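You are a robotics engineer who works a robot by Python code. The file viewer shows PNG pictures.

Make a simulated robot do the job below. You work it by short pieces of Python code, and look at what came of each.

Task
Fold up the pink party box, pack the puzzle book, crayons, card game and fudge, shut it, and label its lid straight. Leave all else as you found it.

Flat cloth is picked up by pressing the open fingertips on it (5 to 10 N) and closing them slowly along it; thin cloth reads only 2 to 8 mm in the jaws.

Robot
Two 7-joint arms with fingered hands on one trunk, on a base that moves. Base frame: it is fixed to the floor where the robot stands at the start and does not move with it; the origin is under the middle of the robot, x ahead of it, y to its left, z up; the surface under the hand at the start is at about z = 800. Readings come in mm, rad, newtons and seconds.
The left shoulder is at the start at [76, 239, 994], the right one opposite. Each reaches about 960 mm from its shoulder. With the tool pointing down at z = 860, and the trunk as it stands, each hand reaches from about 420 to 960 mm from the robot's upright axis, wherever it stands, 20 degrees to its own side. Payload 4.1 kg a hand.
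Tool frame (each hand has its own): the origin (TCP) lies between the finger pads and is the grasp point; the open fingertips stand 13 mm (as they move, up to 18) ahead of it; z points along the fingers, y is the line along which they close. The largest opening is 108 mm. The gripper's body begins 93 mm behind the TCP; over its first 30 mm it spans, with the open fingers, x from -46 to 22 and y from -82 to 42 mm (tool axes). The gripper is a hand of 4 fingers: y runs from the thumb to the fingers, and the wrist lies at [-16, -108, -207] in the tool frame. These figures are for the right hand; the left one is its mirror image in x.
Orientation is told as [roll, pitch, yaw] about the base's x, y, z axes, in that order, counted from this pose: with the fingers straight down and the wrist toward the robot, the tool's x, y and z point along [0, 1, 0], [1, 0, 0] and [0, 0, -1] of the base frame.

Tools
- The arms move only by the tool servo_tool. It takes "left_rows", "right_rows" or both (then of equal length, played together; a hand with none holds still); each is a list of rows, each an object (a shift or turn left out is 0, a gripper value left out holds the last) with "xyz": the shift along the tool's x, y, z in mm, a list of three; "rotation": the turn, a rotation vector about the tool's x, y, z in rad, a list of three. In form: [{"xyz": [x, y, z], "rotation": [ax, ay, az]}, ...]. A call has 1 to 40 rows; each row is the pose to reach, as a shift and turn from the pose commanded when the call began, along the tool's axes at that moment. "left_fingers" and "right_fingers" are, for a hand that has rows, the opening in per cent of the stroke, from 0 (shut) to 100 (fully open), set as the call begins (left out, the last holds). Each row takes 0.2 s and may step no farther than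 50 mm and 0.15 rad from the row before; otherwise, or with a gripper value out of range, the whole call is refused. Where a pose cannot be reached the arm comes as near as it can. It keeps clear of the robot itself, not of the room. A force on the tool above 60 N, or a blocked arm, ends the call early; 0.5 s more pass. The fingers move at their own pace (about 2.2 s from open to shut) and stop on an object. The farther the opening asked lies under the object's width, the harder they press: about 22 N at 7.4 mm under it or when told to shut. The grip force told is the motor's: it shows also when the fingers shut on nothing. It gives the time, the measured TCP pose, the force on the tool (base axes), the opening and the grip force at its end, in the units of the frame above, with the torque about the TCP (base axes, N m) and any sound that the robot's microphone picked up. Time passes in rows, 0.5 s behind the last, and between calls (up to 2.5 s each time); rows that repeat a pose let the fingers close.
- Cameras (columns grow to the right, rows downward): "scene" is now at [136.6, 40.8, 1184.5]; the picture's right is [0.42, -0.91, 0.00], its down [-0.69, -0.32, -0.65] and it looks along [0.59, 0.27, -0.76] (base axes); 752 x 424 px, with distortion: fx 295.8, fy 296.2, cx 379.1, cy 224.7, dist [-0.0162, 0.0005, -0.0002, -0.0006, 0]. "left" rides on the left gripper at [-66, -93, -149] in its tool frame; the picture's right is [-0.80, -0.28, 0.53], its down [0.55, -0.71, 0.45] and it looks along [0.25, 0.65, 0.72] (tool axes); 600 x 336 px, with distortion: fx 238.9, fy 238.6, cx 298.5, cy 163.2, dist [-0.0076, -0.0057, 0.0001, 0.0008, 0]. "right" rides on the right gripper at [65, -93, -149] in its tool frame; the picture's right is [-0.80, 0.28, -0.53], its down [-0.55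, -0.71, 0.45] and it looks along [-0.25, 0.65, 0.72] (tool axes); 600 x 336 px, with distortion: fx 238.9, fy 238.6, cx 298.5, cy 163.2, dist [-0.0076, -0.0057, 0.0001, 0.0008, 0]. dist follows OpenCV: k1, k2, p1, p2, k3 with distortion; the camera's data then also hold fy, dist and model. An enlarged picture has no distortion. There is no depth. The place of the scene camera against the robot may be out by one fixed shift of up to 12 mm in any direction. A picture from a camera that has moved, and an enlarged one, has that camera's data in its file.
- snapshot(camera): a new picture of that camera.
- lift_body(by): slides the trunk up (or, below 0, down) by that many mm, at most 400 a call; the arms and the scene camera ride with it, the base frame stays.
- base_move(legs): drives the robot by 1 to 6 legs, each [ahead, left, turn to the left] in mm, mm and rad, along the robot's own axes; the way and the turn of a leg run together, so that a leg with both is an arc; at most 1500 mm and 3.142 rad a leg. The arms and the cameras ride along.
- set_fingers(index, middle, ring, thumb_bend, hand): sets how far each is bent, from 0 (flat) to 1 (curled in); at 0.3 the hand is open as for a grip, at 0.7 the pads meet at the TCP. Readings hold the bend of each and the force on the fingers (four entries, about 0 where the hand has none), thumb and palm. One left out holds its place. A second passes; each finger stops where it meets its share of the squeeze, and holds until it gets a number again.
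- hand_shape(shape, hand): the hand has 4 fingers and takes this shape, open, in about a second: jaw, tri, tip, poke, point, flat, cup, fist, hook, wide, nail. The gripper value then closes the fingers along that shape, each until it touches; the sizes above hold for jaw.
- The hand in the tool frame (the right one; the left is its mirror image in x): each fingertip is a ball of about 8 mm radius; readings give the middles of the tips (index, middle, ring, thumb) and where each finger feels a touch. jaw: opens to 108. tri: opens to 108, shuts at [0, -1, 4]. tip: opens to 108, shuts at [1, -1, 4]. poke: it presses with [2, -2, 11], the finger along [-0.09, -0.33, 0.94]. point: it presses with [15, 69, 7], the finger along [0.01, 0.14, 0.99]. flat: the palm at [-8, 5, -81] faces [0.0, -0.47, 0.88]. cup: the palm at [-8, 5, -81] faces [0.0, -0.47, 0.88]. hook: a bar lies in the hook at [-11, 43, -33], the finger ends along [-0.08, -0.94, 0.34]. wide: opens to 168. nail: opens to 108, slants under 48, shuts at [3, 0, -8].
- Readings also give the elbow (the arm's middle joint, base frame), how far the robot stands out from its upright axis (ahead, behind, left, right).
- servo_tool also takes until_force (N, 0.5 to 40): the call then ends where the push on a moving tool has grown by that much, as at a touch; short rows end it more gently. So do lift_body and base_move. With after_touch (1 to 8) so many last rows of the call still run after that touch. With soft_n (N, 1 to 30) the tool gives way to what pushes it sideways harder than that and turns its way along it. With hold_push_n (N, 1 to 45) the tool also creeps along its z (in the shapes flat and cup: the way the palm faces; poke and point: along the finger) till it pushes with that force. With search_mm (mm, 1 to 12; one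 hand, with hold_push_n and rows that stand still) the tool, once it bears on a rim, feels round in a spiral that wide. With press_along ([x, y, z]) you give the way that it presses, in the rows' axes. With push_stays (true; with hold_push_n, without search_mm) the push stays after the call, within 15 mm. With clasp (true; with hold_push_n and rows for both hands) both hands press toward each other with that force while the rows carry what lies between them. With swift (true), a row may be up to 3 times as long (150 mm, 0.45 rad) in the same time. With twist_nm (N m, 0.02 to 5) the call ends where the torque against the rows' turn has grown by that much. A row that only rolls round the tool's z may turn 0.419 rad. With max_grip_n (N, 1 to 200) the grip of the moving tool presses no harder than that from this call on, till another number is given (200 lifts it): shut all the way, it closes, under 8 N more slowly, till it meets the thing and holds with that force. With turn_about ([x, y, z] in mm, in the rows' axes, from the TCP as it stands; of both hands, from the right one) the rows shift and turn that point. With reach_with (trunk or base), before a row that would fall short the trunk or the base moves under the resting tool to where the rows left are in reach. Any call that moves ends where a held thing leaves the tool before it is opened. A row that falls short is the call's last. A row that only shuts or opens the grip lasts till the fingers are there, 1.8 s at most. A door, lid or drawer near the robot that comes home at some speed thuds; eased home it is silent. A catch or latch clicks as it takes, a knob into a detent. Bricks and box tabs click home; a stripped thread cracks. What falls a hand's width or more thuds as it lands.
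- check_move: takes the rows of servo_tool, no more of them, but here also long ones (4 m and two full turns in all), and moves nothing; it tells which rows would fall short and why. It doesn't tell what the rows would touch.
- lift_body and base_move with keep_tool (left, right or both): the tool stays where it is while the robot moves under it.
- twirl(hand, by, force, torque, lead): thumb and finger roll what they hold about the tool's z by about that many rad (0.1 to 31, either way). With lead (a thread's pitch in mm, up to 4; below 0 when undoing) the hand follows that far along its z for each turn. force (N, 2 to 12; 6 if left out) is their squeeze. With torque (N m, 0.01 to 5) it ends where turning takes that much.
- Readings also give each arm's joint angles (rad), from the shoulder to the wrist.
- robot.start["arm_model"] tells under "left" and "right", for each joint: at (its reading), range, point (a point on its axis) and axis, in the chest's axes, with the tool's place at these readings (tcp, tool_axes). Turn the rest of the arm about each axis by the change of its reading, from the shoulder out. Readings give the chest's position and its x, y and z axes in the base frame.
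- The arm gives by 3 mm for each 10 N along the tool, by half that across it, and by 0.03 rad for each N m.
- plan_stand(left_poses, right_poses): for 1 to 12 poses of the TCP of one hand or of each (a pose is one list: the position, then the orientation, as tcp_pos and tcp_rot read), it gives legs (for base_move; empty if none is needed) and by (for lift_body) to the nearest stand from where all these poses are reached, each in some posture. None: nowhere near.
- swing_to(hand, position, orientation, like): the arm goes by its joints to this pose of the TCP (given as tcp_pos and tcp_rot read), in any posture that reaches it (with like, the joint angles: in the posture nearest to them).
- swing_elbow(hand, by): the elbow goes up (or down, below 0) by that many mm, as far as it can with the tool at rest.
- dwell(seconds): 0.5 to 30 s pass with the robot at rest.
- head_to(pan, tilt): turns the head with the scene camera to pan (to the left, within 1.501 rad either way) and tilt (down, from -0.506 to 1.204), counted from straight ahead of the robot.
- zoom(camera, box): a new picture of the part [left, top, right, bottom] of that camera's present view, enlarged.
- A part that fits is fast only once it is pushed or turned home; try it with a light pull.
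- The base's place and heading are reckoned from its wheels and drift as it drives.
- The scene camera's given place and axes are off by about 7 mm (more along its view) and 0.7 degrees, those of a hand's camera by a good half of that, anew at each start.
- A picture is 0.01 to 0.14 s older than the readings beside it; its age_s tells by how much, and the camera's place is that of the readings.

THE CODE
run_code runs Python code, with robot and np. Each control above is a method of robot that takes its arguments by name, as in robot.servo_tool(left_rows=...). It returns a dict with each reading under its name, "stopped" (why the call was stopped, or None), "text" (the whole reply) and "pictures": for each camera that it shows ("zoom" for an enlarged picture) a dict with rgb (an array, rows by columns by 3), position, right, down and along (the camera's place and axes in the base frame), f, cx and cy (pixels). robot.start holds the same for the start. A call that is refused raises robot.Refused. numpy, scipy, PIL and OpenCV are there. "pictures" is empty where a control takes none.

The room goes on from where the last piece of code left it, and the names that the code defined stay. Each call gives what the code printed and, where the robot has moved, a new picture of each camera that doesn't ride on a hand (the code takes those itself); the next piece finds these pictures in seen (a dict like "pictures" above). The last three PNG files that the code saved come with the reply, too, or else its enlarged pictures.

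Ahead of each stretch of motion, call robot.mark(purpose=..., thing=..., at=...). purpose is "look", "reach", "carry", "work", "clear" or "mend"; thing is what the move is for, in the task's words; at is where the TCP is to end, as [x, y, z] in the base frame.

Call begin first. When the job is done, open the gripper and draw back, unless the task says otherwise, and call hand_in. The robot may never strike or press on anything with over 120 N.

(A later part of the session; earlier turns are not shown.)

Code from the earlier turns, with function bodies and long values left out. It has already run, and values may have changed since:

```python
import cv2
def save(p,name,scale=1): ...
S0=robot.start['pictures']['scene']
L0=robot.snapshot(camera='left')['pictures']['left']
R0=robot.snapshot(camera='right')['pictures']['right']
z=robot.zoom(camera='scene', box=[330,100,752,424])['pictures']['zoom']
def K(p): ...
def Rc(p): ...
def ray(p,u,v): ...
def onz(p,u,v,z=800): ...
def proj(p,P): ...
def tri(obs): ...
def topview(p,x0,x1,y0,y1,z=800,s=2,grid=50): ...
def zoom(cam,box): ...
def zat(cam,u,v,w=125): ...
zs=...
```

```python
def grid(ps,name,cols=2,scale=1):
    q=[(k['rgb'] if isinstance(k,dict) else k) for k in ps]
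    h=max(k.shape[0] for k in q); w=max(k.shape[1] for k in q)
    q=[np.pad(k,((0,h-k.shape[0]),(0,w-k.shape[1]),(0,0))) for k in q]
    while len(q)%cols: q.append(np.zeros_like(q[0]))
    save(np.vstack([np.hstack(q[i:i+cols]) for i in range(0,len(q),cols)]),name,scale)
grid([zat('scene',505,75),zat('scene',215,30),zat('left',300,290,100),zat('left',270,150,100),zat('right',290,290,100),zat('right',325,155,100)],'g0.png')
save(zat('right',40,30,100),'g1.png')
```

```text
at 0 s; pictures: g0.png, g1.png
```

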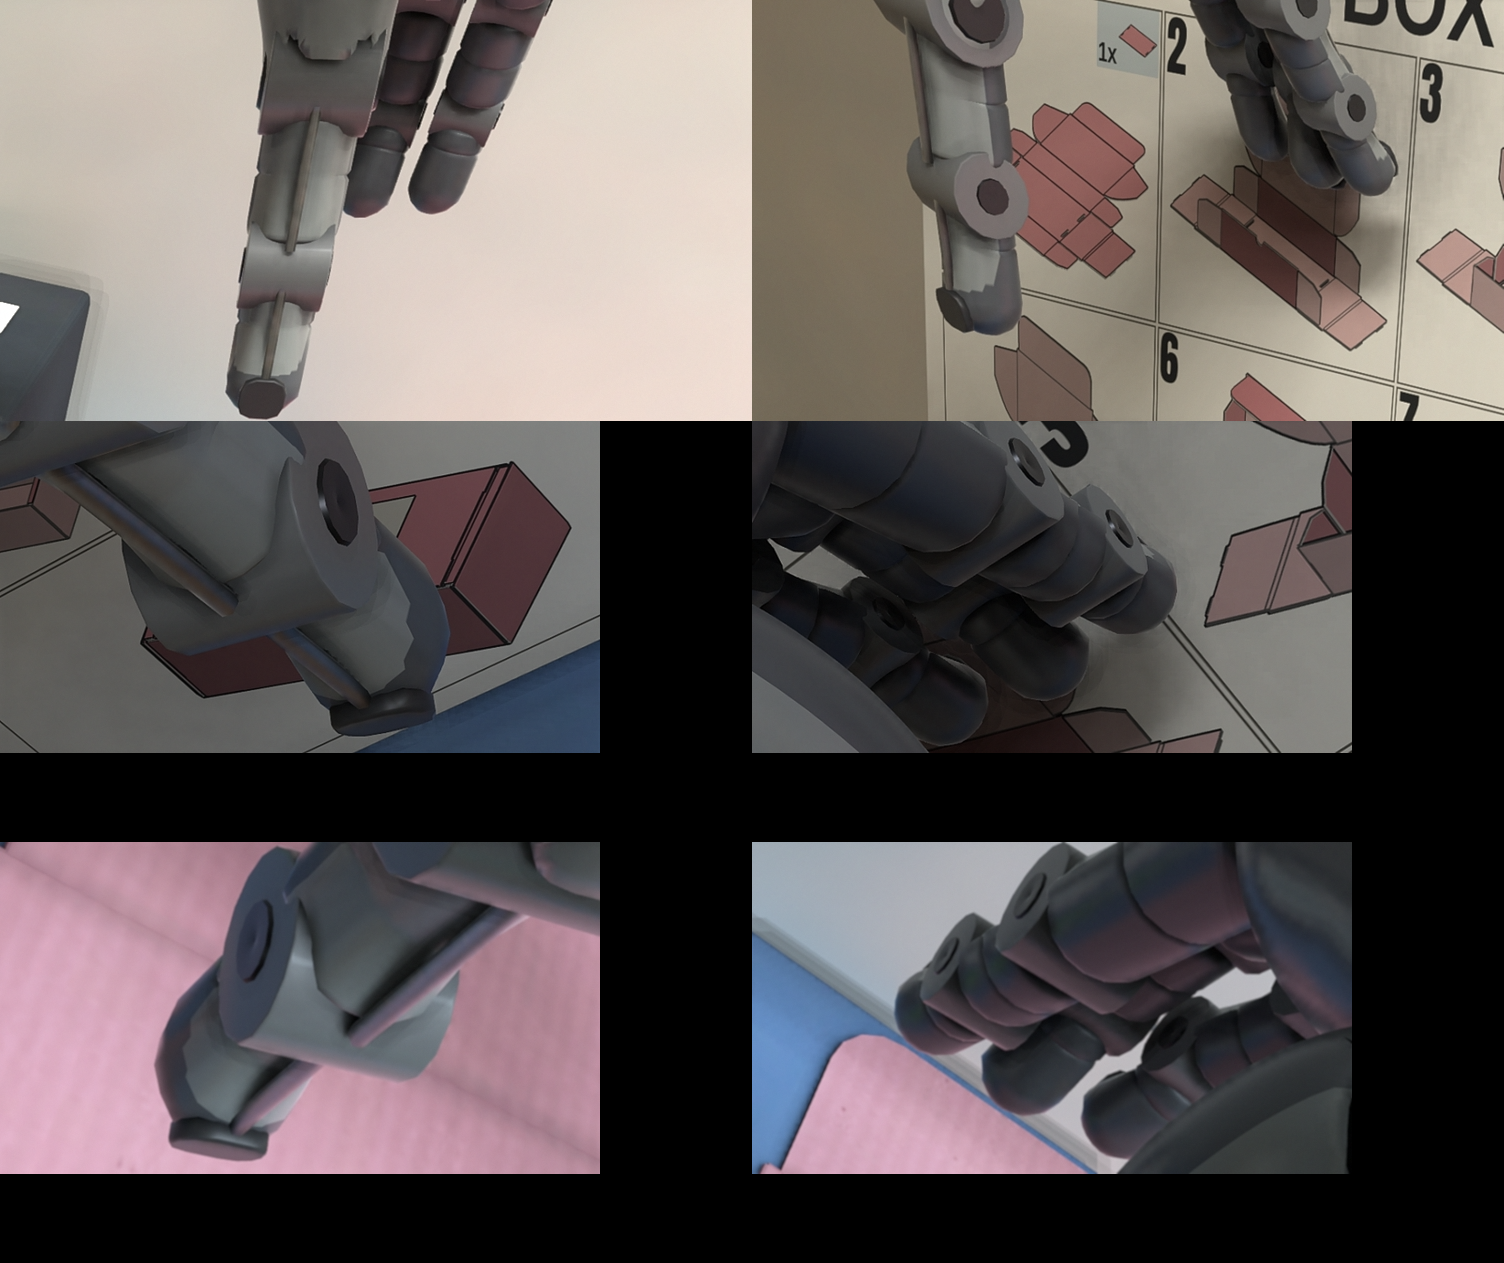

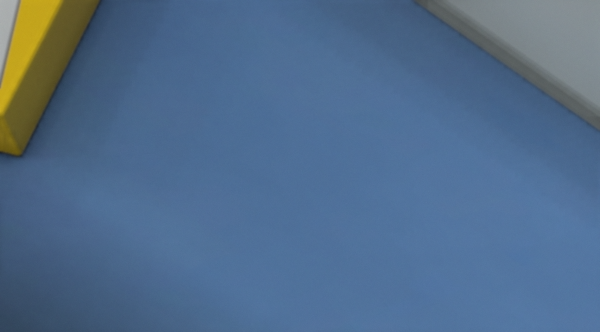

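```python
from scipy.spatial.transform import Rotation as Rot, Slerp
np.set_printoptions(precision=2,suppress=True,linewidth=160)
R00=np.array([[0,1,0],[1,0,0],[0,0,-1.]]).T
def rpy2R(r): return Rot.from_euler('xyz',r).as_matrix()@R00
def R2rpy(R): return Rot.from_matrix(R@R00.T).as_euler('xyz')
def Rx(d): return Rot.from_euler('x',d,degrees=True).as_matrix()
def Ry(d): return Rot.from_euler('y',d,degrees=True).as_matrix()
def Rz(d): return Rot.from_euler('z',d,degrees=True).as_matrix()
def ori(yaw=0,pitch=0,roll=0): # degrees; pitch<0 = fingers lean forward (in the yawed frame)
    return Rz(yaw)@Ry(pitch)@Rx(roll)@R00
AM=robot.start['arm_model']
def fk(h,q,full=False):
    m=AM[h]; R=np.eye(3); t=np.zeros(3); pts=[]; axs=[]
    for i in range(7):
        a=np.array(m['axis'][i]); a=a/np.linalg.norm(a); p=np.array(m['point'][i])
        pts.append(R@p+t); axs.append(R@a)
        Ri=Rot.from_rotvec(a*(q[i]-m['at'][i])).as_matrix()
        t=R@(p-Ri@p)+t; R=R@Ri
    P=R@np.array(m['tcp'])+t; Rt=R@np.array(m['tool_axes']).T
    return (P,Rt,np.array(pts),np.array(axs)) if full else (P,Rt)
def pl(p,R): return [float(v) for v in p]+[float(v) for v in R2rpy(R)]
r=robot.plan_stand(right_poses=[pl([310,-60,812],ori(0)),pl([725,-190,812],ori(0)),pl([450,-300,812],ori(70)),pl([450,-50,880],ori(60))],
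  left_poses=[pl([460,0,812],ori(-45)),pl([450,215,812],ori(-70)),pl([450,0,880],ori(-60)),pl([310,60,830],ori(0))])
print(r['text'])
print(fk('right',AM['right']['at'],True))
```

```text
legs: [[-75.0, 0.0, 0.0]]
by: 0.0
(array([600.5,  81. ,   0. ]), array([[ 0.  ,  1.  ,  0.01],
       [ 1.  ,  0.  ,  0.  ],
       [ 0.  ,  0.01, -1.  ]]), array([[  66.4, -167.8,    0.2],
       [  87.4, -233.4,   26.2],
       [ 195.2, -250.8,   61.5],
       [ 449.6, -260.9,  151.1],
       [ 498.5, -168.8,  186.8],
       [ 491. ,   64.1,  206.3],
       [ 524.3,   64.2,  162.5]]), array([[-0.  , -0.96,  0.29],
       [ 0.26, -0.28, -0.92],
       [ 0.94, -0.15,  0.31],
       [-0.33, -0.18,  0.93],
       [ 0.19,  0.95,  0.25],
       [-0.76,  0.3 , -0.58],
       [ 0.61,  0.  , -0.79]]))
at 0 s; pictures: scene
```

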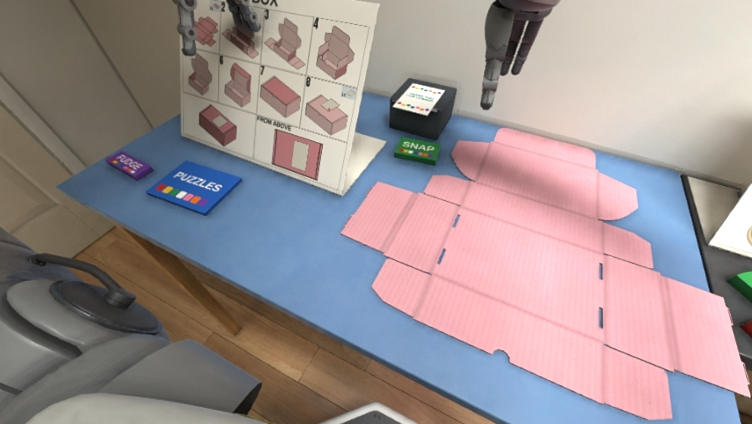

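```python
from scipy.optimize import least_squares
def ik(h,p,R,chest,q0=None,n=12,seed=0,Rc_=np.eye(3)):
    m=AM[h]; lo,hi=np.array(m['range']).T; lo=lo+0.03; hi=hi-0.03
    pt=Rc_.T@(np.array(p,float)-chest); Rt=Rc_.T@R
    rng=np.random.default_rng(seed); out=[]
    for k in range(n):
        qs=np.clip(np.array(q0),lo+1e-3,hi-1e-3) if (q0 is not None and k==0) else lo+(hi-lo)*rng.uniform(.15,.85,7)
        def f(q):
            P,Q=fk(h,q)
            return np.r_[(P-pt)/100,Rot.from_matrix(Q@Rt.T).as_rotvec(),0.003*(q-qs)]
        s=least_squares(f,qs,bounds=(lo,hi),max_nfev=60)
        if np.linalg.norm(s.fun[:6])<0.01:
            pts=fk(h,s.x,True)[2]@Rc_.T+chest
            out.append((s.x,pts[3],pts[5],float(np.min(np.minimum(s.x-lo,hi-s.x)))))
    return out
ch=np.array([-150+3,-50,992.])
tests={'front':('right',[310,-60,812],ori(0)),'lid':('right',[725,-190,812],ori(0)),'side':('right',[450,-300,812],ori(80)),'pin':('left',[460,0,812],ori(-60)),'lside':('left',[450,215,812],ori(-80))}
for k,(h,p,R) in tests.items():
    o=ik(h,p,R,ch,q0=AM[h]['at'],n=6)
    print(k,len(o))
    for s in o[:6]: print('  ',s[0],s[1].round(),s[2].round(),round(s[3],2))
```

```text
front 4
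   [ 1.54  0.67 -1.2   2.19 -2.08  1.74 -1.37] [ 309. -390. 1048.] [ 202.  -76. 1019.] 0.23
   [ 2.58  0.39 -2.51  2.48  0.68 -0.64  2.89] [ 154. -202. 1333.] [ 202.  -76. 1019.] 0.0
   [ 1.31  0.58 -0.94  2.2  -2.22  1.98 -1.54] [ 308. -386.  958.] [ 202.  -76. 1019.] 0.0
   [ 2.58  0.39 -2.51  2.48  0.68 -0.64  2.89] [ 154. -202. 1333.] [ 202.  -76. 1019.] 0.0
lid 4
   [ 1.48  0.54 -1.09  0.63 -1.97  1.06 -2.72] [ 319. -354. 1011.] [ 617. -206. 1019.] 0.25
   [ 1.25  0.32 -0.09  0.75 -2.83  1.34 -2.96] [ 314. -316.  923.] [ 617. -206. 1019.] 0.0
   [ 1.42 -0.15  0.82  0.7  -0.62 -1.25 -0.  ] [ 296. -158.  938.] [ 617. -206. 1019.] 0.23
   [ 1.41  0.56 -1.17  1.05  1.   -1.14  0.86] [ 315. -367.  984.] [ 617. -206. 1019.] 0.84
side 4
   [ 1.5   1.31 -1.7   1.57 -0.7   0.91  1.92] [ 170. -585. 1084.] [ 447. -410. 1019.] 0.84
   [ 1.89 -0.13  2.09  1.5  -1.27 -1.93 -2.3 ] [ 286. -125. 1075.] [ 447. -409. 1019.] 0.05
   [ 0.86  1.01 -0.52  1.48 -1.39  1.47  2.25] [ 181. -569.  902.] [ 447. -410. 1019.] 0.51
   [ 0.85  1.   -0.5   1.48 -1.4   1.48  2.25] [ 181. -567.  898.] [ 447. -410. 1019.] 0.5
pin 5
   [ 0.93  0.62 -0.59  2.02  1.14 -1.5   0.2 ] [249. 342. 842.] [ 420.  102. 1019.] 0.47
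   [ 1.99  0.9  -2.24  1.74 -0.54  0.28  2.48] [ 248.  331. 1192.] [ 420.  102. 1019.] 0.29
   [ 0.8   0.13 -0.18  1.97  0.79 -1.98 -0.11] [227. 191. 750.] [ 420.  102. 1019.] 0.0
   [ 1.63  0.98 -1.63  1.65 -1.24  0.65  2.97] [ 258.  382. 1096.] [ 420.  102. 1019.] 0.0
   [ 0.91  0.51 -0.35  1.64 -2.02  1.59  2.91] [253. 314. 825.] [ 420.  102. 1019.] 0.06
lside 5
   [ 0.77  1.   -0.34  1.87  1.7  -1.53 -0.54] [166. 470. 885.] [ 447.  324. 1019.] 0.44
   [ 1.4   1.33 -1.57  1.54 -0.75  0.97  1.93] [ 162.  490. 1069.] [ 447.  324. 1019.] 0.94
   [ 1.87 -0.09  2.08  1.48 -1.28 -1.94 -2.33] [ 293.   36. 1074.] [ 447.  324. 1019.] 0.04
   [ 0.81  0.99 -0.43  1.46 -1.42  1.53  2.21] [175. 465. 891.] [ 447.  324. 1019.] 0.45
   [ 0.82  1.01 -0.46  1.46 -1.4   1.5   2.21] [174. 468. 897.] [ 447.  324. 1019.] 0.47
at 0 s; pictures: none, as the robot has not moved
```

```python
ST={}
def upd(r):
    global last
    last=r
    for k in r:
        if k not in('pictures','text'): ST[k]=r[k]
    return r
def brief(r,hs=('left','right')):
    s=f"t={r.get('time')} stopped={r.get('stopped')}"
    for h in hs:
        if h+'_tcp_pos' in r:
            s+=f"\n {h}: p={np.array(r[h+'_tcp_pos'])} rpy={np.degrees(r[h+'_tcp_rot']).round(1)} F={r[h+'_contact_force']} M={r[h+'_moment']} w={r[h+'_width']} g={r[h+'_finger_force']} ff={r.get(h+'_finger forces')}"
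    for l in r['text'].split('\n'):
        if any(w in l.lower() for w in('sound','click','thud','short','touch','note','mean')): s+='\n  >'+l
    print(s)
upd(robot.start)
robot.mark(purpose='reach',thing='pink party box',at=[457,35,988])
r=upd(robot.base_move(legs=[[-150,-50,0]])); print(r['text'])
r=upd(robot.head_to(pan=0.0,tilt=0.72)); brief(r)
```

```text
time: 2.0
left_tcp_pos: [349.2, 431.7, 1025.2]
left_tcp_rot: [-0.001, 0.004, -0.003]
left_contact_force: [0.2, -0.4, 0.4]
left_moment: [-0.01, 0.01, 0.01]
left_width: 107.6
left_finger_force: 0.0
left_shape: jaw
left_bend: [0.3, 0.3, 0.3, 0.3]
left_finger forces: [0.0, 0.0, 0.0, 0.1, 0.0, 0.0]
left_fingertips: [[-9.0, 61.2, 4.6], [9.4, 60.6, 3.6], [27.1, 62.5, -0.3], [7.3, -61.5, 1.9]]
left_joint angles: [0.3, 1.625, 0.37, 2.112, 1.583, -1.578, 0.637]
left_elbow: [-22.3, 567.7, 1035.4]
right_tcp_pos: [458.4, 33.4, 988.2]
right_tcp_rot: [-0.003, 0.002, -0.005]
right_contact_force: [-0.6, -1.3, 0.6]
right_moment: [0.01, 0.03, 0.0]
right_width: 107.6
right_finger_force: 0.0
right_shape: jaw
right_bend: [0.3, 0.3, 0.3, 0.3]
right_finger forces: [0.0, 0.0, 0.0, 0.0, 0.0, 0.0]
right_fingertips: [[9.6, 61.2, 4.7], [-9.8, 61.5, 4.4], [-27.9, 61.7, 0.1], [-7.7, -60.3, 2.4]]
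right_joint angles: [1.827, 0.536, -1.094, 1.459, -1.915, 1.658, -1.878]
right_elbow: [304.4, -310.7, 1143.0]
trunk travel left (down, up): [-500.0, 440.0]
robot x, y, heading: [-149.0, -52.2, -0.001]
stands out: [690.0, 289.0, 690.0, 325.0]
chest position: [-145.3, -47.4, 993.5]
chest axes: [[1.0, -0.0036, -0.0039], [0.0036, 1.0, -0.0023], [0.0039, 0.0023, 1.0]]
head pan, tilt: [0.435, 0.86]
t=3.3 stopped=None
 left: p=[ 348.8  431.5 1025.6] rpy=[-0.1  0.1 -0.2] F=[0.3, 0.2, -0.3] M=[-0.03, -0.03, 0.01] w=107.6 g=0.1 ff=[0.0, 0.0, 0.0, 0.0, 0.0, 0.0]
 right: p=[458.   33.3 988.6] rpy=[-0.2  0.1 -0.3] F=[0.7, -0.1, 1.2] M=[0.01, 0.0, 0.01] w=107.6 g=0.1 ff=[0.0, 0.0, 0.1, 0.0, 0.1, 0.0]
at 3 s; pictures: scene
```

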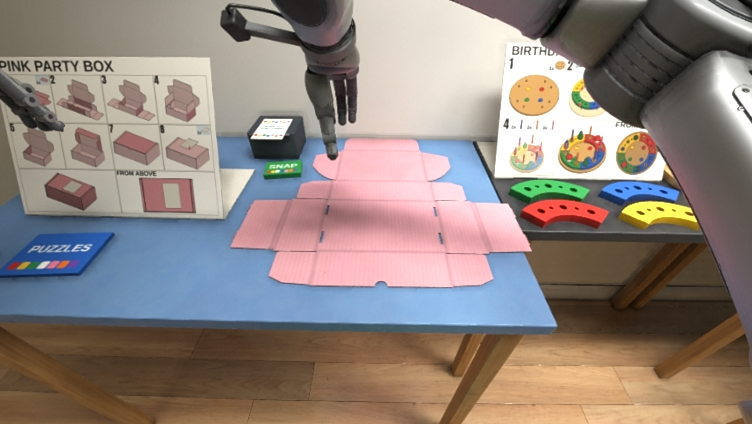

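```python
S1=seen['scene']
print({k:v for k,v in S1.items() if k!='rgb'})
Z1=zoom('scene',[220,125,540,305])
R1=robot.snapshot(camera='right')['pictures']['right']
L1=robot.snapshot(camera='left')['pictures']['left']
SH1=zat('scene',165,192); SH2=zoom('scene',[0,50,240,225])
save(topview(Z1,250,850,-350,300,z=803,s=2),'t.png')
save(topview(R1,250,850,-250,600,z=803,s=1.6),'t2.png')
grid([SH1,SH2,R1,L1],'g.png')
```

```text
{'position': array([   3.8,  -48.3, 1197.9]), 'right': array([-0., -1.,  0.]), 'down': array([-0.66,  0.  , -0.75]), 'along': array([ 0.75, -0.01, -0.66]), 'f': 295.8, 'cx': 379.1, 'cy': 224.7, 'fy': 296.2, 'dist': array([-0.02,  0.  , -0.  , -0.  ,  0.  ]), 'model': 'radial', 'age_s': 0.088}
at 3 s; pictures: t.png, t2.png, g.png
```

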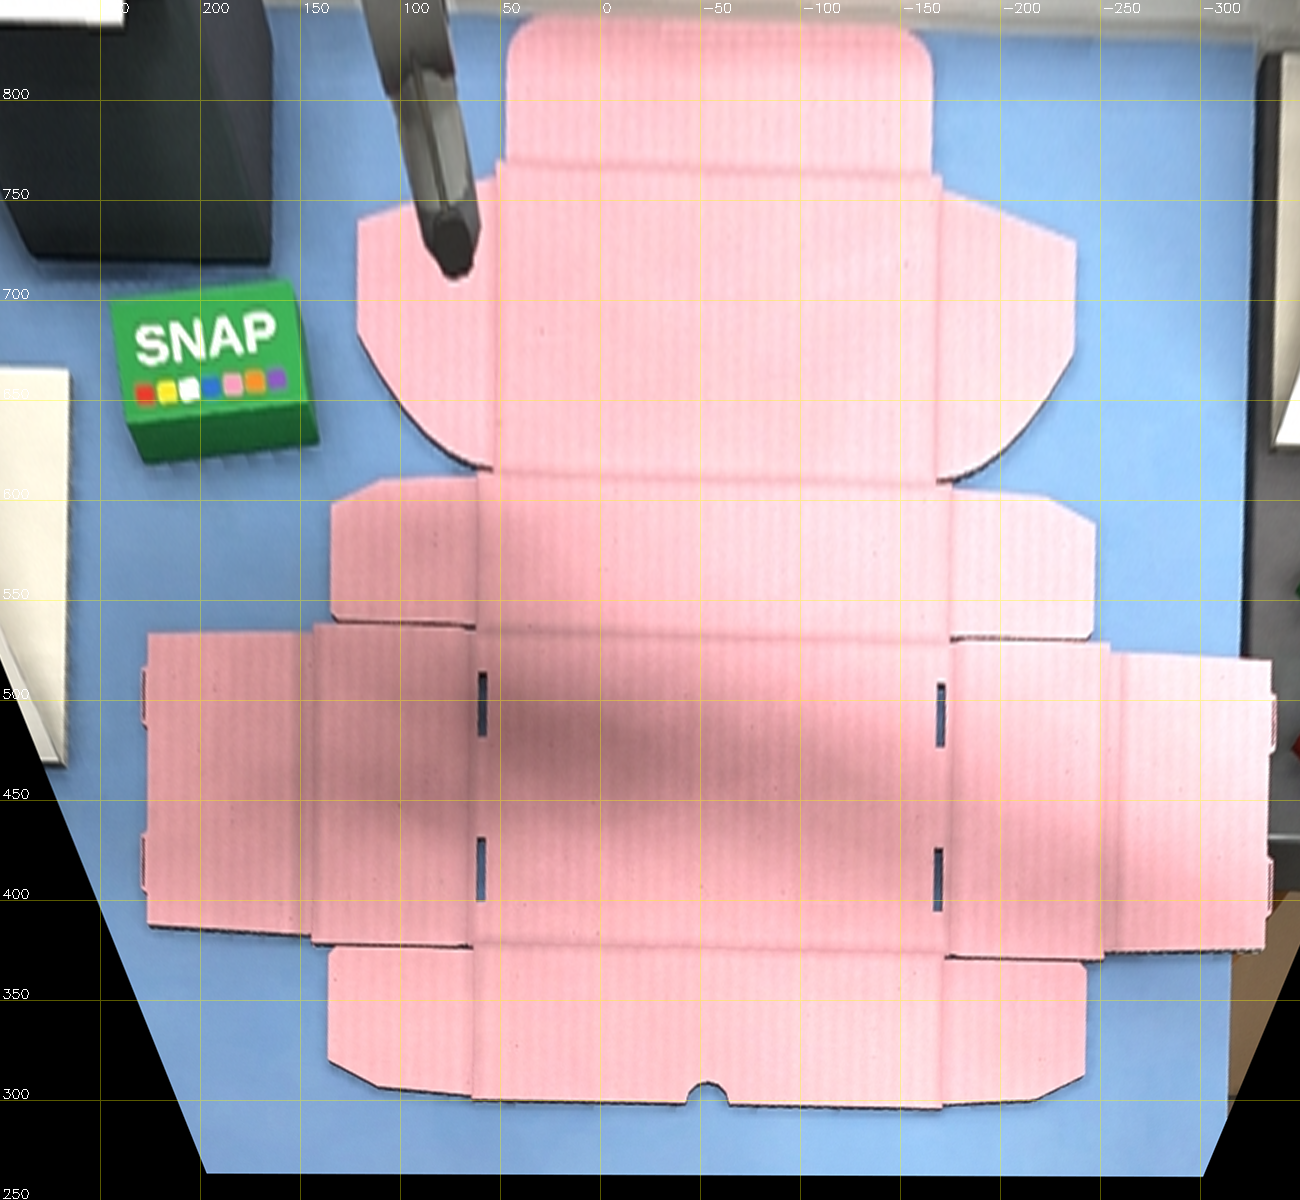

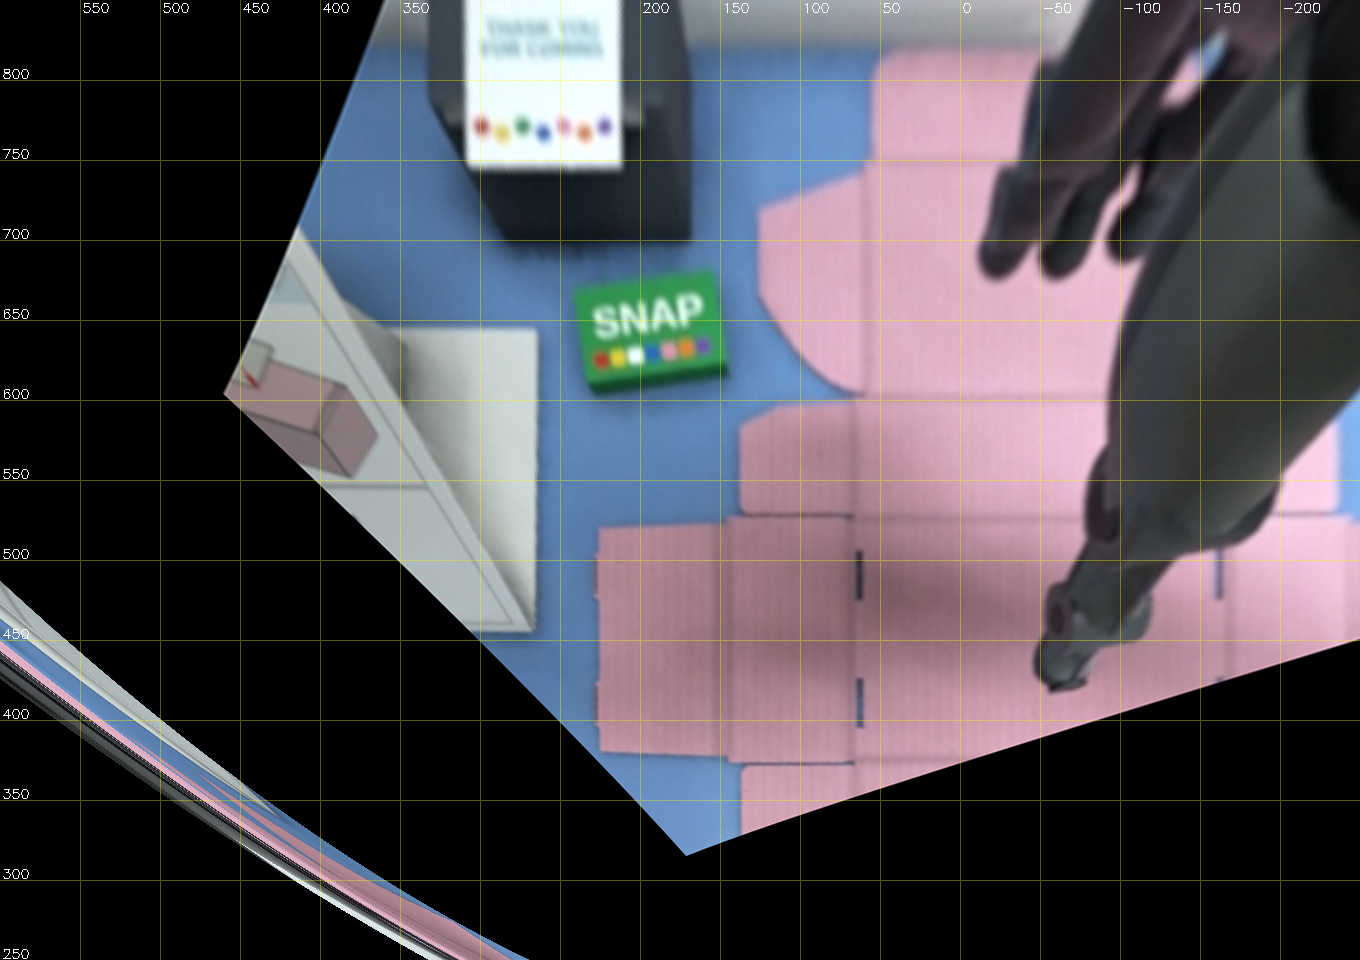

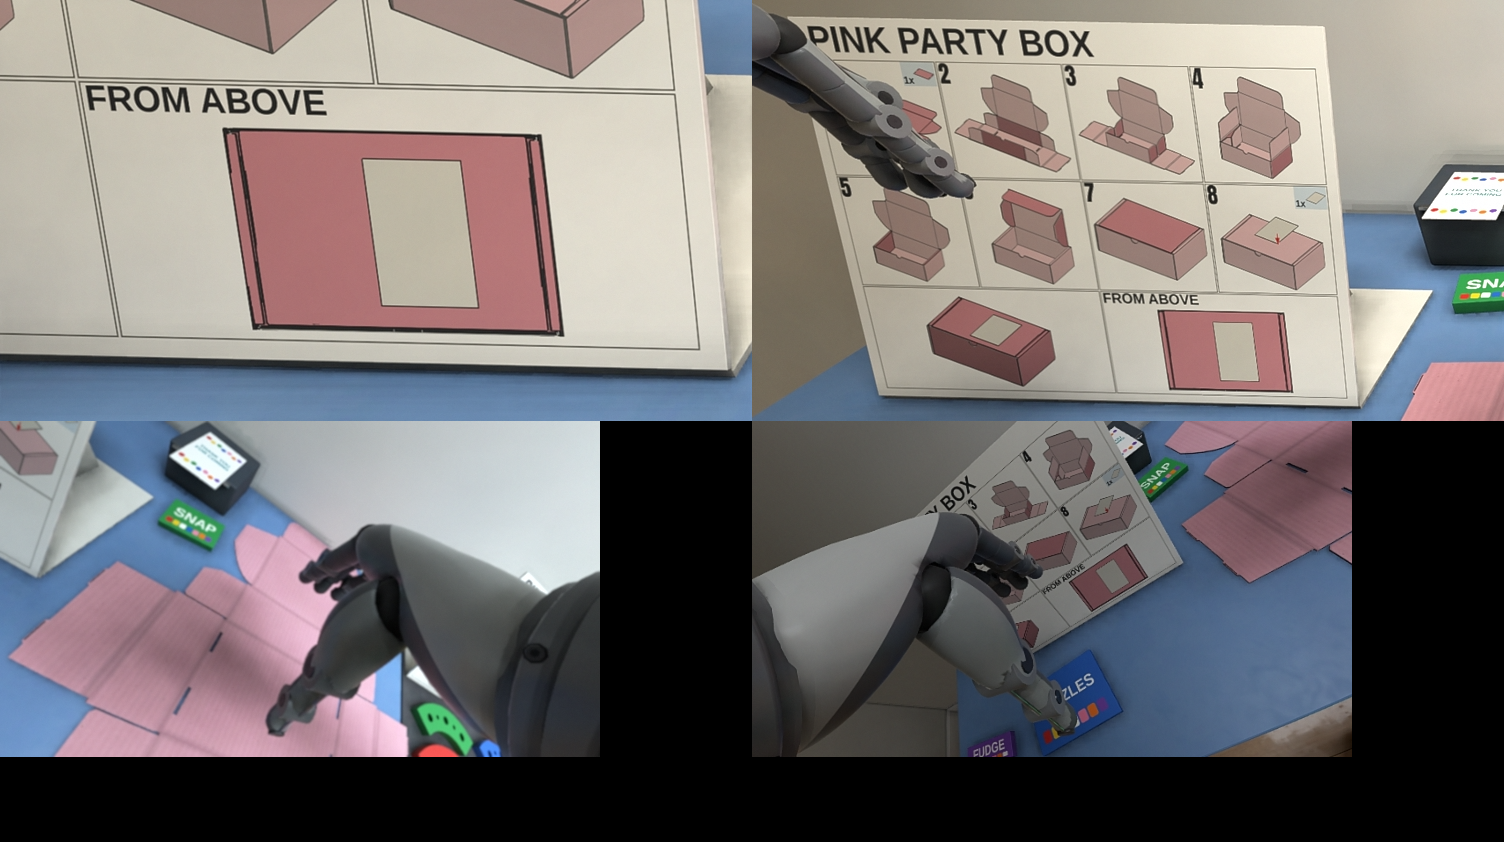

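```python
def chest():
    return np.array(ST['chest position']),np.array(ST['chest axes']).T
def mpose(h): return np.array(ST[h+'_tcp_pos'],float),rpy2R(ST[h+'_tcp_rot'])
c,cR=chest()
o=ik('right',[325,-120,890],ori(0),c,q0=[1.54,0.67,-1.3,2.19,1.06,-1.6,1.77],n=1,Rc_=cR); print(o)
robot.mark(purpose='reach',thing='front wall of the party box',at=[325,-120,890])
r=upd(robot.hand_shape(shape='nail',hand='right')); print(r['right_fingertips'],r['right_bend'],r['right_width'])
Zn=zat('scene',335,125); Rn=robot.snapshot(camera='right')['pictures']['right']
r=upd(robot.swing_to(hand='right',position=[325,-120,890],orientation=[0,0,0],like=[float(v) for v in o[0][0]])); print(r['text'])
R2=robot.snapshot(camera='right')['pictures']['right']
grid([Zn,Rn,R2],'g.png')
```

```text
[]
[[1.4, 59.6, 3.6], [-9.6, -3.8, -46.5], [-28.0, -8.3, -56.7], [-7.7, -60.3, 2.4]] [0.31, 0.9, 0.93, 0.31] 104.1
Traceback (most recent call last):
  File "code11", line 10, in <module>
    r=upd(robot.swing_to(hand='right',position=[325,-120,890],orientation=[0,0,0],like=[float(v) for v in o[0][0]])); print(r['text'])
                                                                                                          ~^^^
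IndexError: list index out of range
at 4 s; pictures: scene, 042_zoom.png
```

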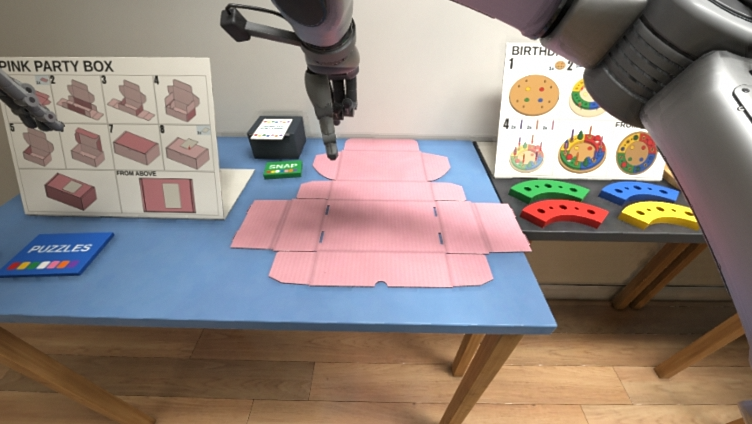

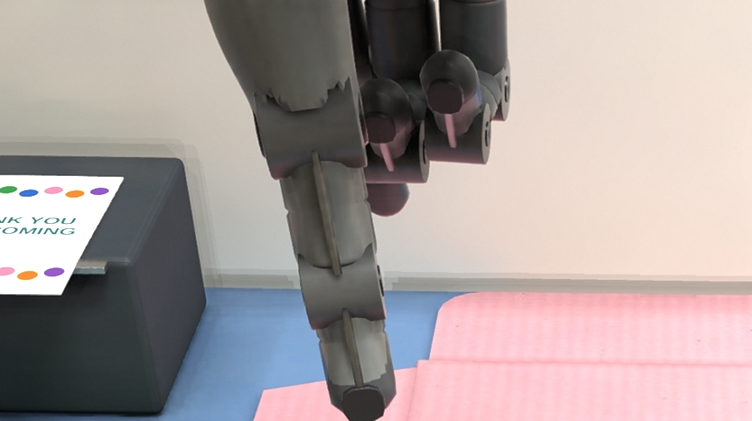

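```python
def ik(h,p,R,chest_=None,q0=None,n=12,seed=0,Rc_=None,w=0.0005):
    if chest_ is None: chest_,Rc_=chest()
    if Rc_ is None: Rc_=np.eye(3)
    m=AM[h]; lo,hi=np.array(m['range']).T; lo=lo+0.03; hi=hi-0.03
    pt=Rc_.T@(np.array(p,float)-chest_); Rt=Rc_.T@R
    rng=np.random.default_rng(seed); out=[]
    for k in range(n):
        qs=np.clip(np.array(q0),lo+1e-3,hi-1e-3) if (q0 is not None and k==0) else lo+(hi-lo)*rng.uniform(.15,.85,7)
        def f(q):
            P,Q=fk(h,q)
            return np.r_[(P-pt)/100,Rot.from_matrix(Q@Rt.T).as_rotvec(),w*(q-qs)]
        s=least_squares(f,qs,bounds=(lo,hi),max_nfev=200)
        if np.linalg.norm(s.fun[:6])<0.01:
            pts=fk(h,s.x,True)[2]@Rc_.T+chest_
            out.append((s.x,pts[3],pts[5],float(np.min(np.minimum(s.x-lo,hi-s.x)))))
    return out
for P in ([325,-120,890],[325,-120,810]):
  print(P)
  for s in ik('right',P,ori(0),q0=[1.54,0.67,-1.3,2.19,1.06,-1.6,1.77],n=14): print('  ',s[0],s[1].round(),s[2].round(),round(s[3],2))
```

```text
[325, -120, 890]
   [ 1.35  0.77 -0.76  2.22 -2.03  1.98 -1.68] [ 289. -447. 1004.] [ 217. -136. 1097.] 0.0
   [ 1.65  0.93 -1.14  2.21 -1.89  1.65 -1.53] [ 265. -464. 1114.] [ 217. -136. 1097.] 0.27
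   [ 2.18  0.95 -1.78  2.21 -1.76  1.16 -1.38] [ 205. -425. 1261.] [ 217. -136. 1097.] 0.28
[325, -120, 810]
   [ 1.14  0.71 -0.78  2.27 -2.26  1.98 -1.73] [ 277. -450.  922.] [ 217. -136. 1017.] 0.0
   [ 1.5   0.87 -1.2   2.26 -2.09  1.65 -1.47] [ 280. -461. 1053.] [ 217. -136. 1017.] 0.22
   [ 1.96  0.86 -1.73  2.25 -1.99  1.25 -1.23] [ 256. -415. 1194.] [ 217. -136. 1017.] 0.23
at 4 s; pictures: none, as the robot has not moved
```

```python
def fkj(h,q):
    m=AMn[h]; R=np.eye(3); t=np.zeros(3); pts=np.zeros((7,3)); axs=np.zeros((7,3))
    for i in range(7):
        a=m['axis'][i]; p=m['point'][i]
        pts[i]=R@p+t; axs[i]=R@a
        th=q[i]-m['at'][i]; Kx=m['K'][i]
        Ri=np.eye(3)+np.sin(th)*Kx+(1-np.cos(th))*m['K2'][i]
        t=R@(p-Ri@p)+t; R=R@Ri
    P=R@m['tcp']+t
    J=np.vstack([np.cross(axs,P-pts).T/100,axs.T])
    return P,R@m['T'],pts,J
AMn={}
for h in AM:
    m=AM[h]; ax=np.array(m['axis']); ax/=np.linalg.norm(ax,axis=1)[:,None]
    Ks=[np.array([[0,-a[2],a[1]],[a[2],0,-a[0]],[-a[1],a[0],0]]) for a in ax]
    u,s,vt=np.linalg.svd(np.array(m['tool_axes']).T)
    AMn[h]=dict(axis=ax,point=np.array(m['point']),at=np.array(m['at']),K=Ks,K2=[k@k for k in Ks],tcp=np.array(m['tcp']),T=u@vt,lo=np.array(m['range'])[:,0],hi=np.array(m['range'])[:,1])
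def ik1(h,p,R,q0,ch=None,it=80,center=0.0):
    c,cR=ch if ch is not None else chest()
    pt=cR.T@(np.array(p,float)-c); Rt=cR.T@R; m=AMn[h]; lo=m['lo']+.03; hi=m['hi']-.03
    q=np.clip(np.array(q0,float),lo,hi)
    for k in range(it):
        P,Q,pts,J=fkj(h,q)
        e=np.r_[(pt-P)/100,cv2.Rodrigues(Rt@Q.T)[0].ravel()]
        if np.linalg.norm(e)<2e-3 and (center==0 or k>25): break
        w=np.ones(7)
        for _ in range(3):
            Jw=J*w; dq=w*(Jw.T@np.linalg.solve(Jw@Jw.T+1e-3*np.eye(6),e))
            bad=((q<=lo+1e-6)&(dq<0))|((q>=hi-1e-6)&(dq>0))
            if not bad.any(): break
            w[bad]=0
        if center and k<25:
            g=-((q-(lo+hi)/2)/((hi-lo)/2))**5; dq+=center*(g-np.linalg.pinv(J)@J@g)
        n=np.abs(dq).max(); q=np.clip(q+dq*min(1,0.3/n),lo,hi)
    return q,float(np.linalg.norm(e)),pts@cR.T+c,float(np.min(np.minimum(q-lo,hi-q)))
def iks(h,p,R,n=40,ch=None,center=0.5):
    rng=np.random.default_rng(0); m=AMn[h]; out=[]
    for k in range(n):
        q,e,pts,mg=ik1(h,p,R,m['lo']+(m['hi']-m['lo'])*rng.uniform(.1,.9,7),ch,center=center)
        if e<0.01 and not any(np.abs(q-o[0]).max()<0.35 for o in out): out.append((q,pts[3],mg))
    return sorted(out,key=lambda o:-o[2])
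for nm,P,R in [('front',[325,-120,810],ori(0)),('front y30',[325,-120,810],ori(30)),('front125',[460,-120,860],ori(0)),('lid',[725,-190,810],ori(0)),('side',[450,-300,810],ori(90)),('side in',[450,-130,860],ori(90)),('side45',[450,-200,860],ori(45))]:
    print(nm)
    for s in iks('right',P,R)[:5]: print('  ',s[0],s[1].round(),round(s[2],2))
```

```text
front
code13:35: RuntimeWarning: divide by zero encountered in scalar divide
  n=np.abs(dq).max(); q=np.clip(q+dq*min(1,0.3/n),lo,hi)
   [ 2.24  0.75 -2.05  2.24 -1.96  0.98 -1.07] [ 227. -353. 1269.] 0.24
   [ 1.77  0.89 -1.52  2.26 -2.02  1.41 -1.32] [ 269. -441. 1140.] 0.23
front y30
   [ 0.96  0.77 -0.59  2.25 -2.14  1.68 -2.35] [ 238. -491.  879.] 0.23
   [ 1.43  1.04 -1.19  2.25 -2.02  1.22 -2.05] [ 243. -519. 1052.] 0.23
   [ 2.35  0.79 -2.26  2.26 -2.2   0.5  -1.35] [ 197. -362. 1298.] 0.22
   [ 2.29  0.88 -2.54  2.48  0.27 -0.58  2.24] [ 202. -407. 1275.] 0.0
front125
   [ 1.73  0.91 -1.43  1.83 -1.92  1.3  -1.78] [ 268. -452. 1129.] 0.66
   [ 1.6   0.92 -1.44  2.19  1.02 -1.42  1.69] [ 270. -469. 1088.] 0.29
   [ 1.3   0.8  -1.06  2.18  0.91 -1.71  1.51] [ 281. -460.  980.] 0.27
   [ 2.47  0.57 -2.54  1.8  -1.4   0.42 -1.67] [ 188. -277. 1319.] 0.0
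lid
   [ 1.55  0.61 -1.5   1.09  1.21 -0.98  0.96] [ 315. -371. 1033.] 0.98
   [ 1.37  0.54 -1.09  1.05  0.94 -1.17  0.83] [ 315. -363.  972.] 0.8
   [ 1.21  0.21 -0.3   0.91  0.31 -1.39  0.44] [ 307. -275.  894.] 0.58
   [ 1.24  0.05  0.06  0.84 -0.   -1.39  0.26] [ 302. -226.  894.] 0.42
   [ 1.54  0.56 -1.34  0.63 -1.75  0.97 -2.7 ] [ 319. -353. 1031.] 0.27
side
   [ 1.49  1.27 -1.69  1.5  -0.66  1.03  1.74] [ 183. -575. 1079.] 0.85
   [ 1.2   1.22 -1.21  1.46 -0.92  1.2   1.91] [ 183. -583. 1014.] 0.78
   [ 1.12  1.22 -0.91  1.82  2.04 -1.23 -0.8 ] [ 175. -589. 1004.] 0.67
   [ 1.01  1.12 -0.85  1.43 -1.14  1.37  2.  ] [ 186. -576.  957.] 0.61
   [ 0.83  0.94 -0.37  1.82  1.76 -1.61 -0.67] [ 185. -555.  884.] 0.37
side in
   [ 1.74  1.01 -1.8   1.55 -0.61  0.85  2.03] [ 248. -484. 1129.] 0.73
   [ 1.33  0.92 -1.08  1.48 -1.14  1.21  2.32] [ 263. -494. 1006.] 0.65
   [ 1.39  0.98 -1.07  1.87  1.93 -1.11 -0.44] [ 253. -507. 1037.] 0.61
   [ 2.2  -0.32  2.37  1.46 -1.34 -1.81 -2.14] [ 213.  -33. 1131.] 0.05
   [ 2.26 -0.3   2.52  1.87  1.67  1.76  0.59] [ 204.  -31. 1148.] 0.02
side45
   [ 1.08  1.08 -0.79  2.17  1.29 -1.24  0.5 ] [ 203. -562.  967.] 0.31
   [ 1.6   1.26 -1.51  2.19  1.37 -0.78  0.62] [ 185. -564. 1112.] 0.29
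   [ 2.19  1.1  -2.44  1.86 -0.64  0.27  2.71] [ 180. -486. 1242.] 0.09
   [ 2.24 -0.36  2.31  1.79 -1.21 -1.54 -1.73] [ 200.  -21. 1137.] 0.02
   [ 0.83  0.46  0.03  1.8  -2.21  1.92  2.97] [ 236. -417.  799.] 0.0
at 4 s; pictures: none, as the robot has not moved
```

```python
import warnings; warnings.filterwarnings('ignore')
def rv(R): return Rot.from_matrix(R).as_rotvec()
def interp(a,b,t):
    return a[0]+(b[0]-a[0])*t, a[1]@Rot.from_rotvec(rv(a[1].T@b[1])*t).as_matrix()
def W(p,R): return (np.array(p,float),R)
def dense(wps,blend=0):
    D=[]
    for a,b in zip(wps[:-1],wps[1:]):
        n=int(max(np.linalg.norm(b[0]-a[0])/1.0,np.linalg.norm(rv(a[1].T@b[1]))/0.003,1))+1
        ts=np.arange(n)/n; w=rv(a[1].T@b[1]); Rs=(Rot.from_matrix(a[1])*Rot.from_rotvec(ts[:,None]*w)).as_matrix()
        D+=[(a[0]+(b[0]-a[0])*t,R) for t,R in zip(ts,Rs)]
    D.append(wps[-1])
    if blend:
        P=np.array([d[0] for d in D]); N=len(P); Q=P.copy()
        for i in range(N):
            k=min(blend,i,N-1-i); Q[i]=P[i-k:i+k+1].mean(0)
        D=[(q,d[1]) for q,d in zip(Q,D)]
    return D
def path(h,wps,step=40,rstep=0.12,n=None,blend=20,ease=True,start=None):
    D=dense([start or mpose(h)]+[W(*w) for w in wps],blend)
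    s=np.r_[0,np.cumsum([max(np.linalg.norm(b[0]-a[0])/step,np.linalg.norm(cv2.Rodrigues(a[1].T@b[1])[0])/rstep) for a,b in zip(D[:-1],D[1:])])]
    if n is None: n=max(1,int(np.ceil(s[-1]*(1.2 if ease else 1))))
    t=np.arange(1,n+1)/n
    if ease and n>2: t=t-0.2*np.sin(2*np.pi*t)/(2*np.pi)
    return [D[min(len(D)-1,int(np.searchsorted(s,x*s[-1]-1e-9)))] for x in t[:-1]]+[D[-1]]
def torows(h,ps,base=None):
    p0,R0_=base or mpose(h)
    return [{'xyz':[float(v) for v in R0_.T@(p-p0)],'rotation':[float(v) for v in rv(R0_.T@R)]} for p,R in ps]
def simarm(h,ps,ch=None):
    q=np.array(ST[h+'_joint angles']); worst=9; me=0; el=[]
    for p,R in ps:
        q,e,pts,mg=ik1(h,p,R,q,ch); worst=min(worst,mg); me=max(me,e); el.append(pts[3])
    print(h,'sim: q',q,'margin',round(worst,2),'err',round(me,3),'elbow',el[-1].round(),'min elbow z',round(min(e[2] for e in el)))
def chk(left=None,right=None):
    kw={}
    if left: kw['left_rows']=torows('left',left)
    if right: kw['right_rows']=torows('right',right)
    t=robot.check_move(**kw)['text']; print(t); return t
def go(left=None,right=None,lf=None,rf=None,quiet=False,**kw):
    if left and right:
        n=max(len(left),len(right)); left=left+[left[-1]]*(n-len(left)); right=right+[right[-1]]*(n-len(right))
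    if left: kw['left_rows']=torows('left',left)
    if right: kw['right_rows']=torows('right',right)
    if lf is not None: kw['left_fingers']=lf
    if rf is not None: kw['right_fingers']=rf
    r=upd(robot.servo_tool(**kw))
    if not quiet: brief(r,[h for h,v in(('left',left),('right',right)) if v])
    return r
def tips(h):
    p,R=mpose(h); return p+np.array(ST[h+'_fingertips'])@R.T
PL=path('left',[([400,180,930],ori(-50)),([480,0,840],ori(-80))],blend=60)
PR=path('right',[([315,-120,850],ori(0))],n=10)
print(len(PL),len(PR)); simarm('left',PL); simarm('right',PR)
chk(PL,PR+[PR[-1]]*(len(PL)-len(PR)))
```

```text
16 10
left sim: q [ 1.11  0.71 -0.68  1.83  1.51 -1.4  -0.19] margin 0.23 err 0.0 elbow [274. 353. 912.] min elbow z 912
right sim: q [ 1.56  0.88 -1.14  2.27 -1.99  1.69 -1.47] margin 0.21 err 0.0 elbow [ 276. -461. 1078.] min elbow z 1078
every row is in reach
left fingertips at the last pose, as now bent (base frame): [[480.0, -62.0, 837.0], [499.0, -59.0, 837.0], [517.0, -56.0, 841.0], [475.0, 61.0, 839.0]]
right fingertips at the last pose, as now bent (base frame): [[374.0, -120.0, 846.0], [310.0, -132.0, 896.0], [306.0, -150.0, 907.0], [253.0, -129.0, 848.0]]
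at 4 s; pictures: scene
```

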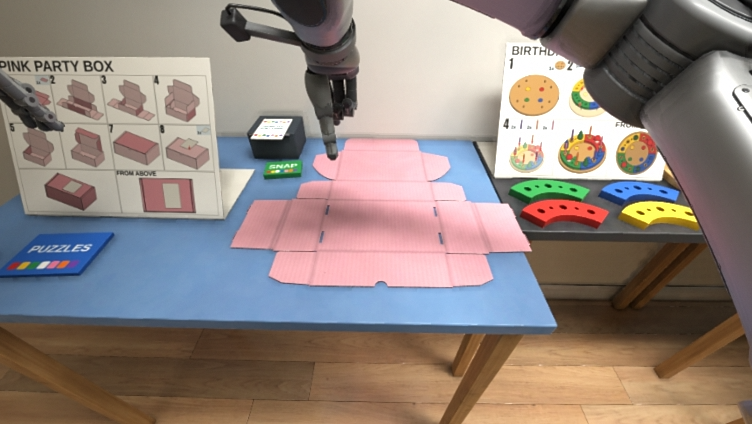

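```python
PL=path('left',[([400,180,930],ori(-50)),([478,-5,835],ori(-80))],blend=60)
PR=path('right',[([308,-120,840],ori(0))],n=11)
robot.mark(purpose='reach',thing='front wall of the party box',at=[308,-120,840])
r=go(PL,PR,lf=75,rf=38)
print(r['right_fingertips'],r['right_bend'],r['left_fingertips'],r['left_elbow'],r['right_elbow'])
def snap(c): return robot.snapshot(camera=c)['pictures'][c]
def zw(cam,P,w=125,pic=None):
    pic=pic or snap(cam); u,v=proj(pic,P)[0]; return zat(cam,u,v,w)
CAL=[]
def grab():
    d={c:snap(c) for c in('scene','left','right')}; d['st']=dict(ST); CAL.append(d); return d
d=grab()
grid([d['left'],d['right'],zw('right',tips('right')[3],100,d['right']),zw('scene',tips('right')[3]+[10,0,10],125,d['scene'])],'g.png')
```

```text
t=8.8 stopped=None
 left: p=[477.9  -5.6 836.5] rpy=[  0.1   0.  -80.1] F=[0.2, 0.3, 0.6] M=[0.02, -0.01, -0.01] w=83.6 g=0.2 ff=[0.0, 0.0, 0.0, 0.1, 0.1, 0.1]
 right: p=[ 307.5 -122.5  837.6] rpy=[ 0.1 -0.1  0.3] F=[-0.4, 0.1, 0.4] M=[-0.01, -0.01, 0.01] w=41.3 g=0.1 ff=[0.0, 0.1, 0.0, 0.1, 0.0, 0.1]
[[0.5, 27.6, -8.8], [-10.4, -3.1, -51.2], [-27.1, -8.1, -59.4], [-1.0, -29.2, -7.6]] [0.61, 0.93, 0.95, 0.29] [[-9.9, 48.0, 4.5], [10.7, 48.8, 3.7], [26.6, 48.8, 0.4], [5.3, -48.4, 3.0]] [275.1, 350.7, 910.9] [277.4, -460.8, 1076.9]
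at 9 s; pictures: scene, g.png
```

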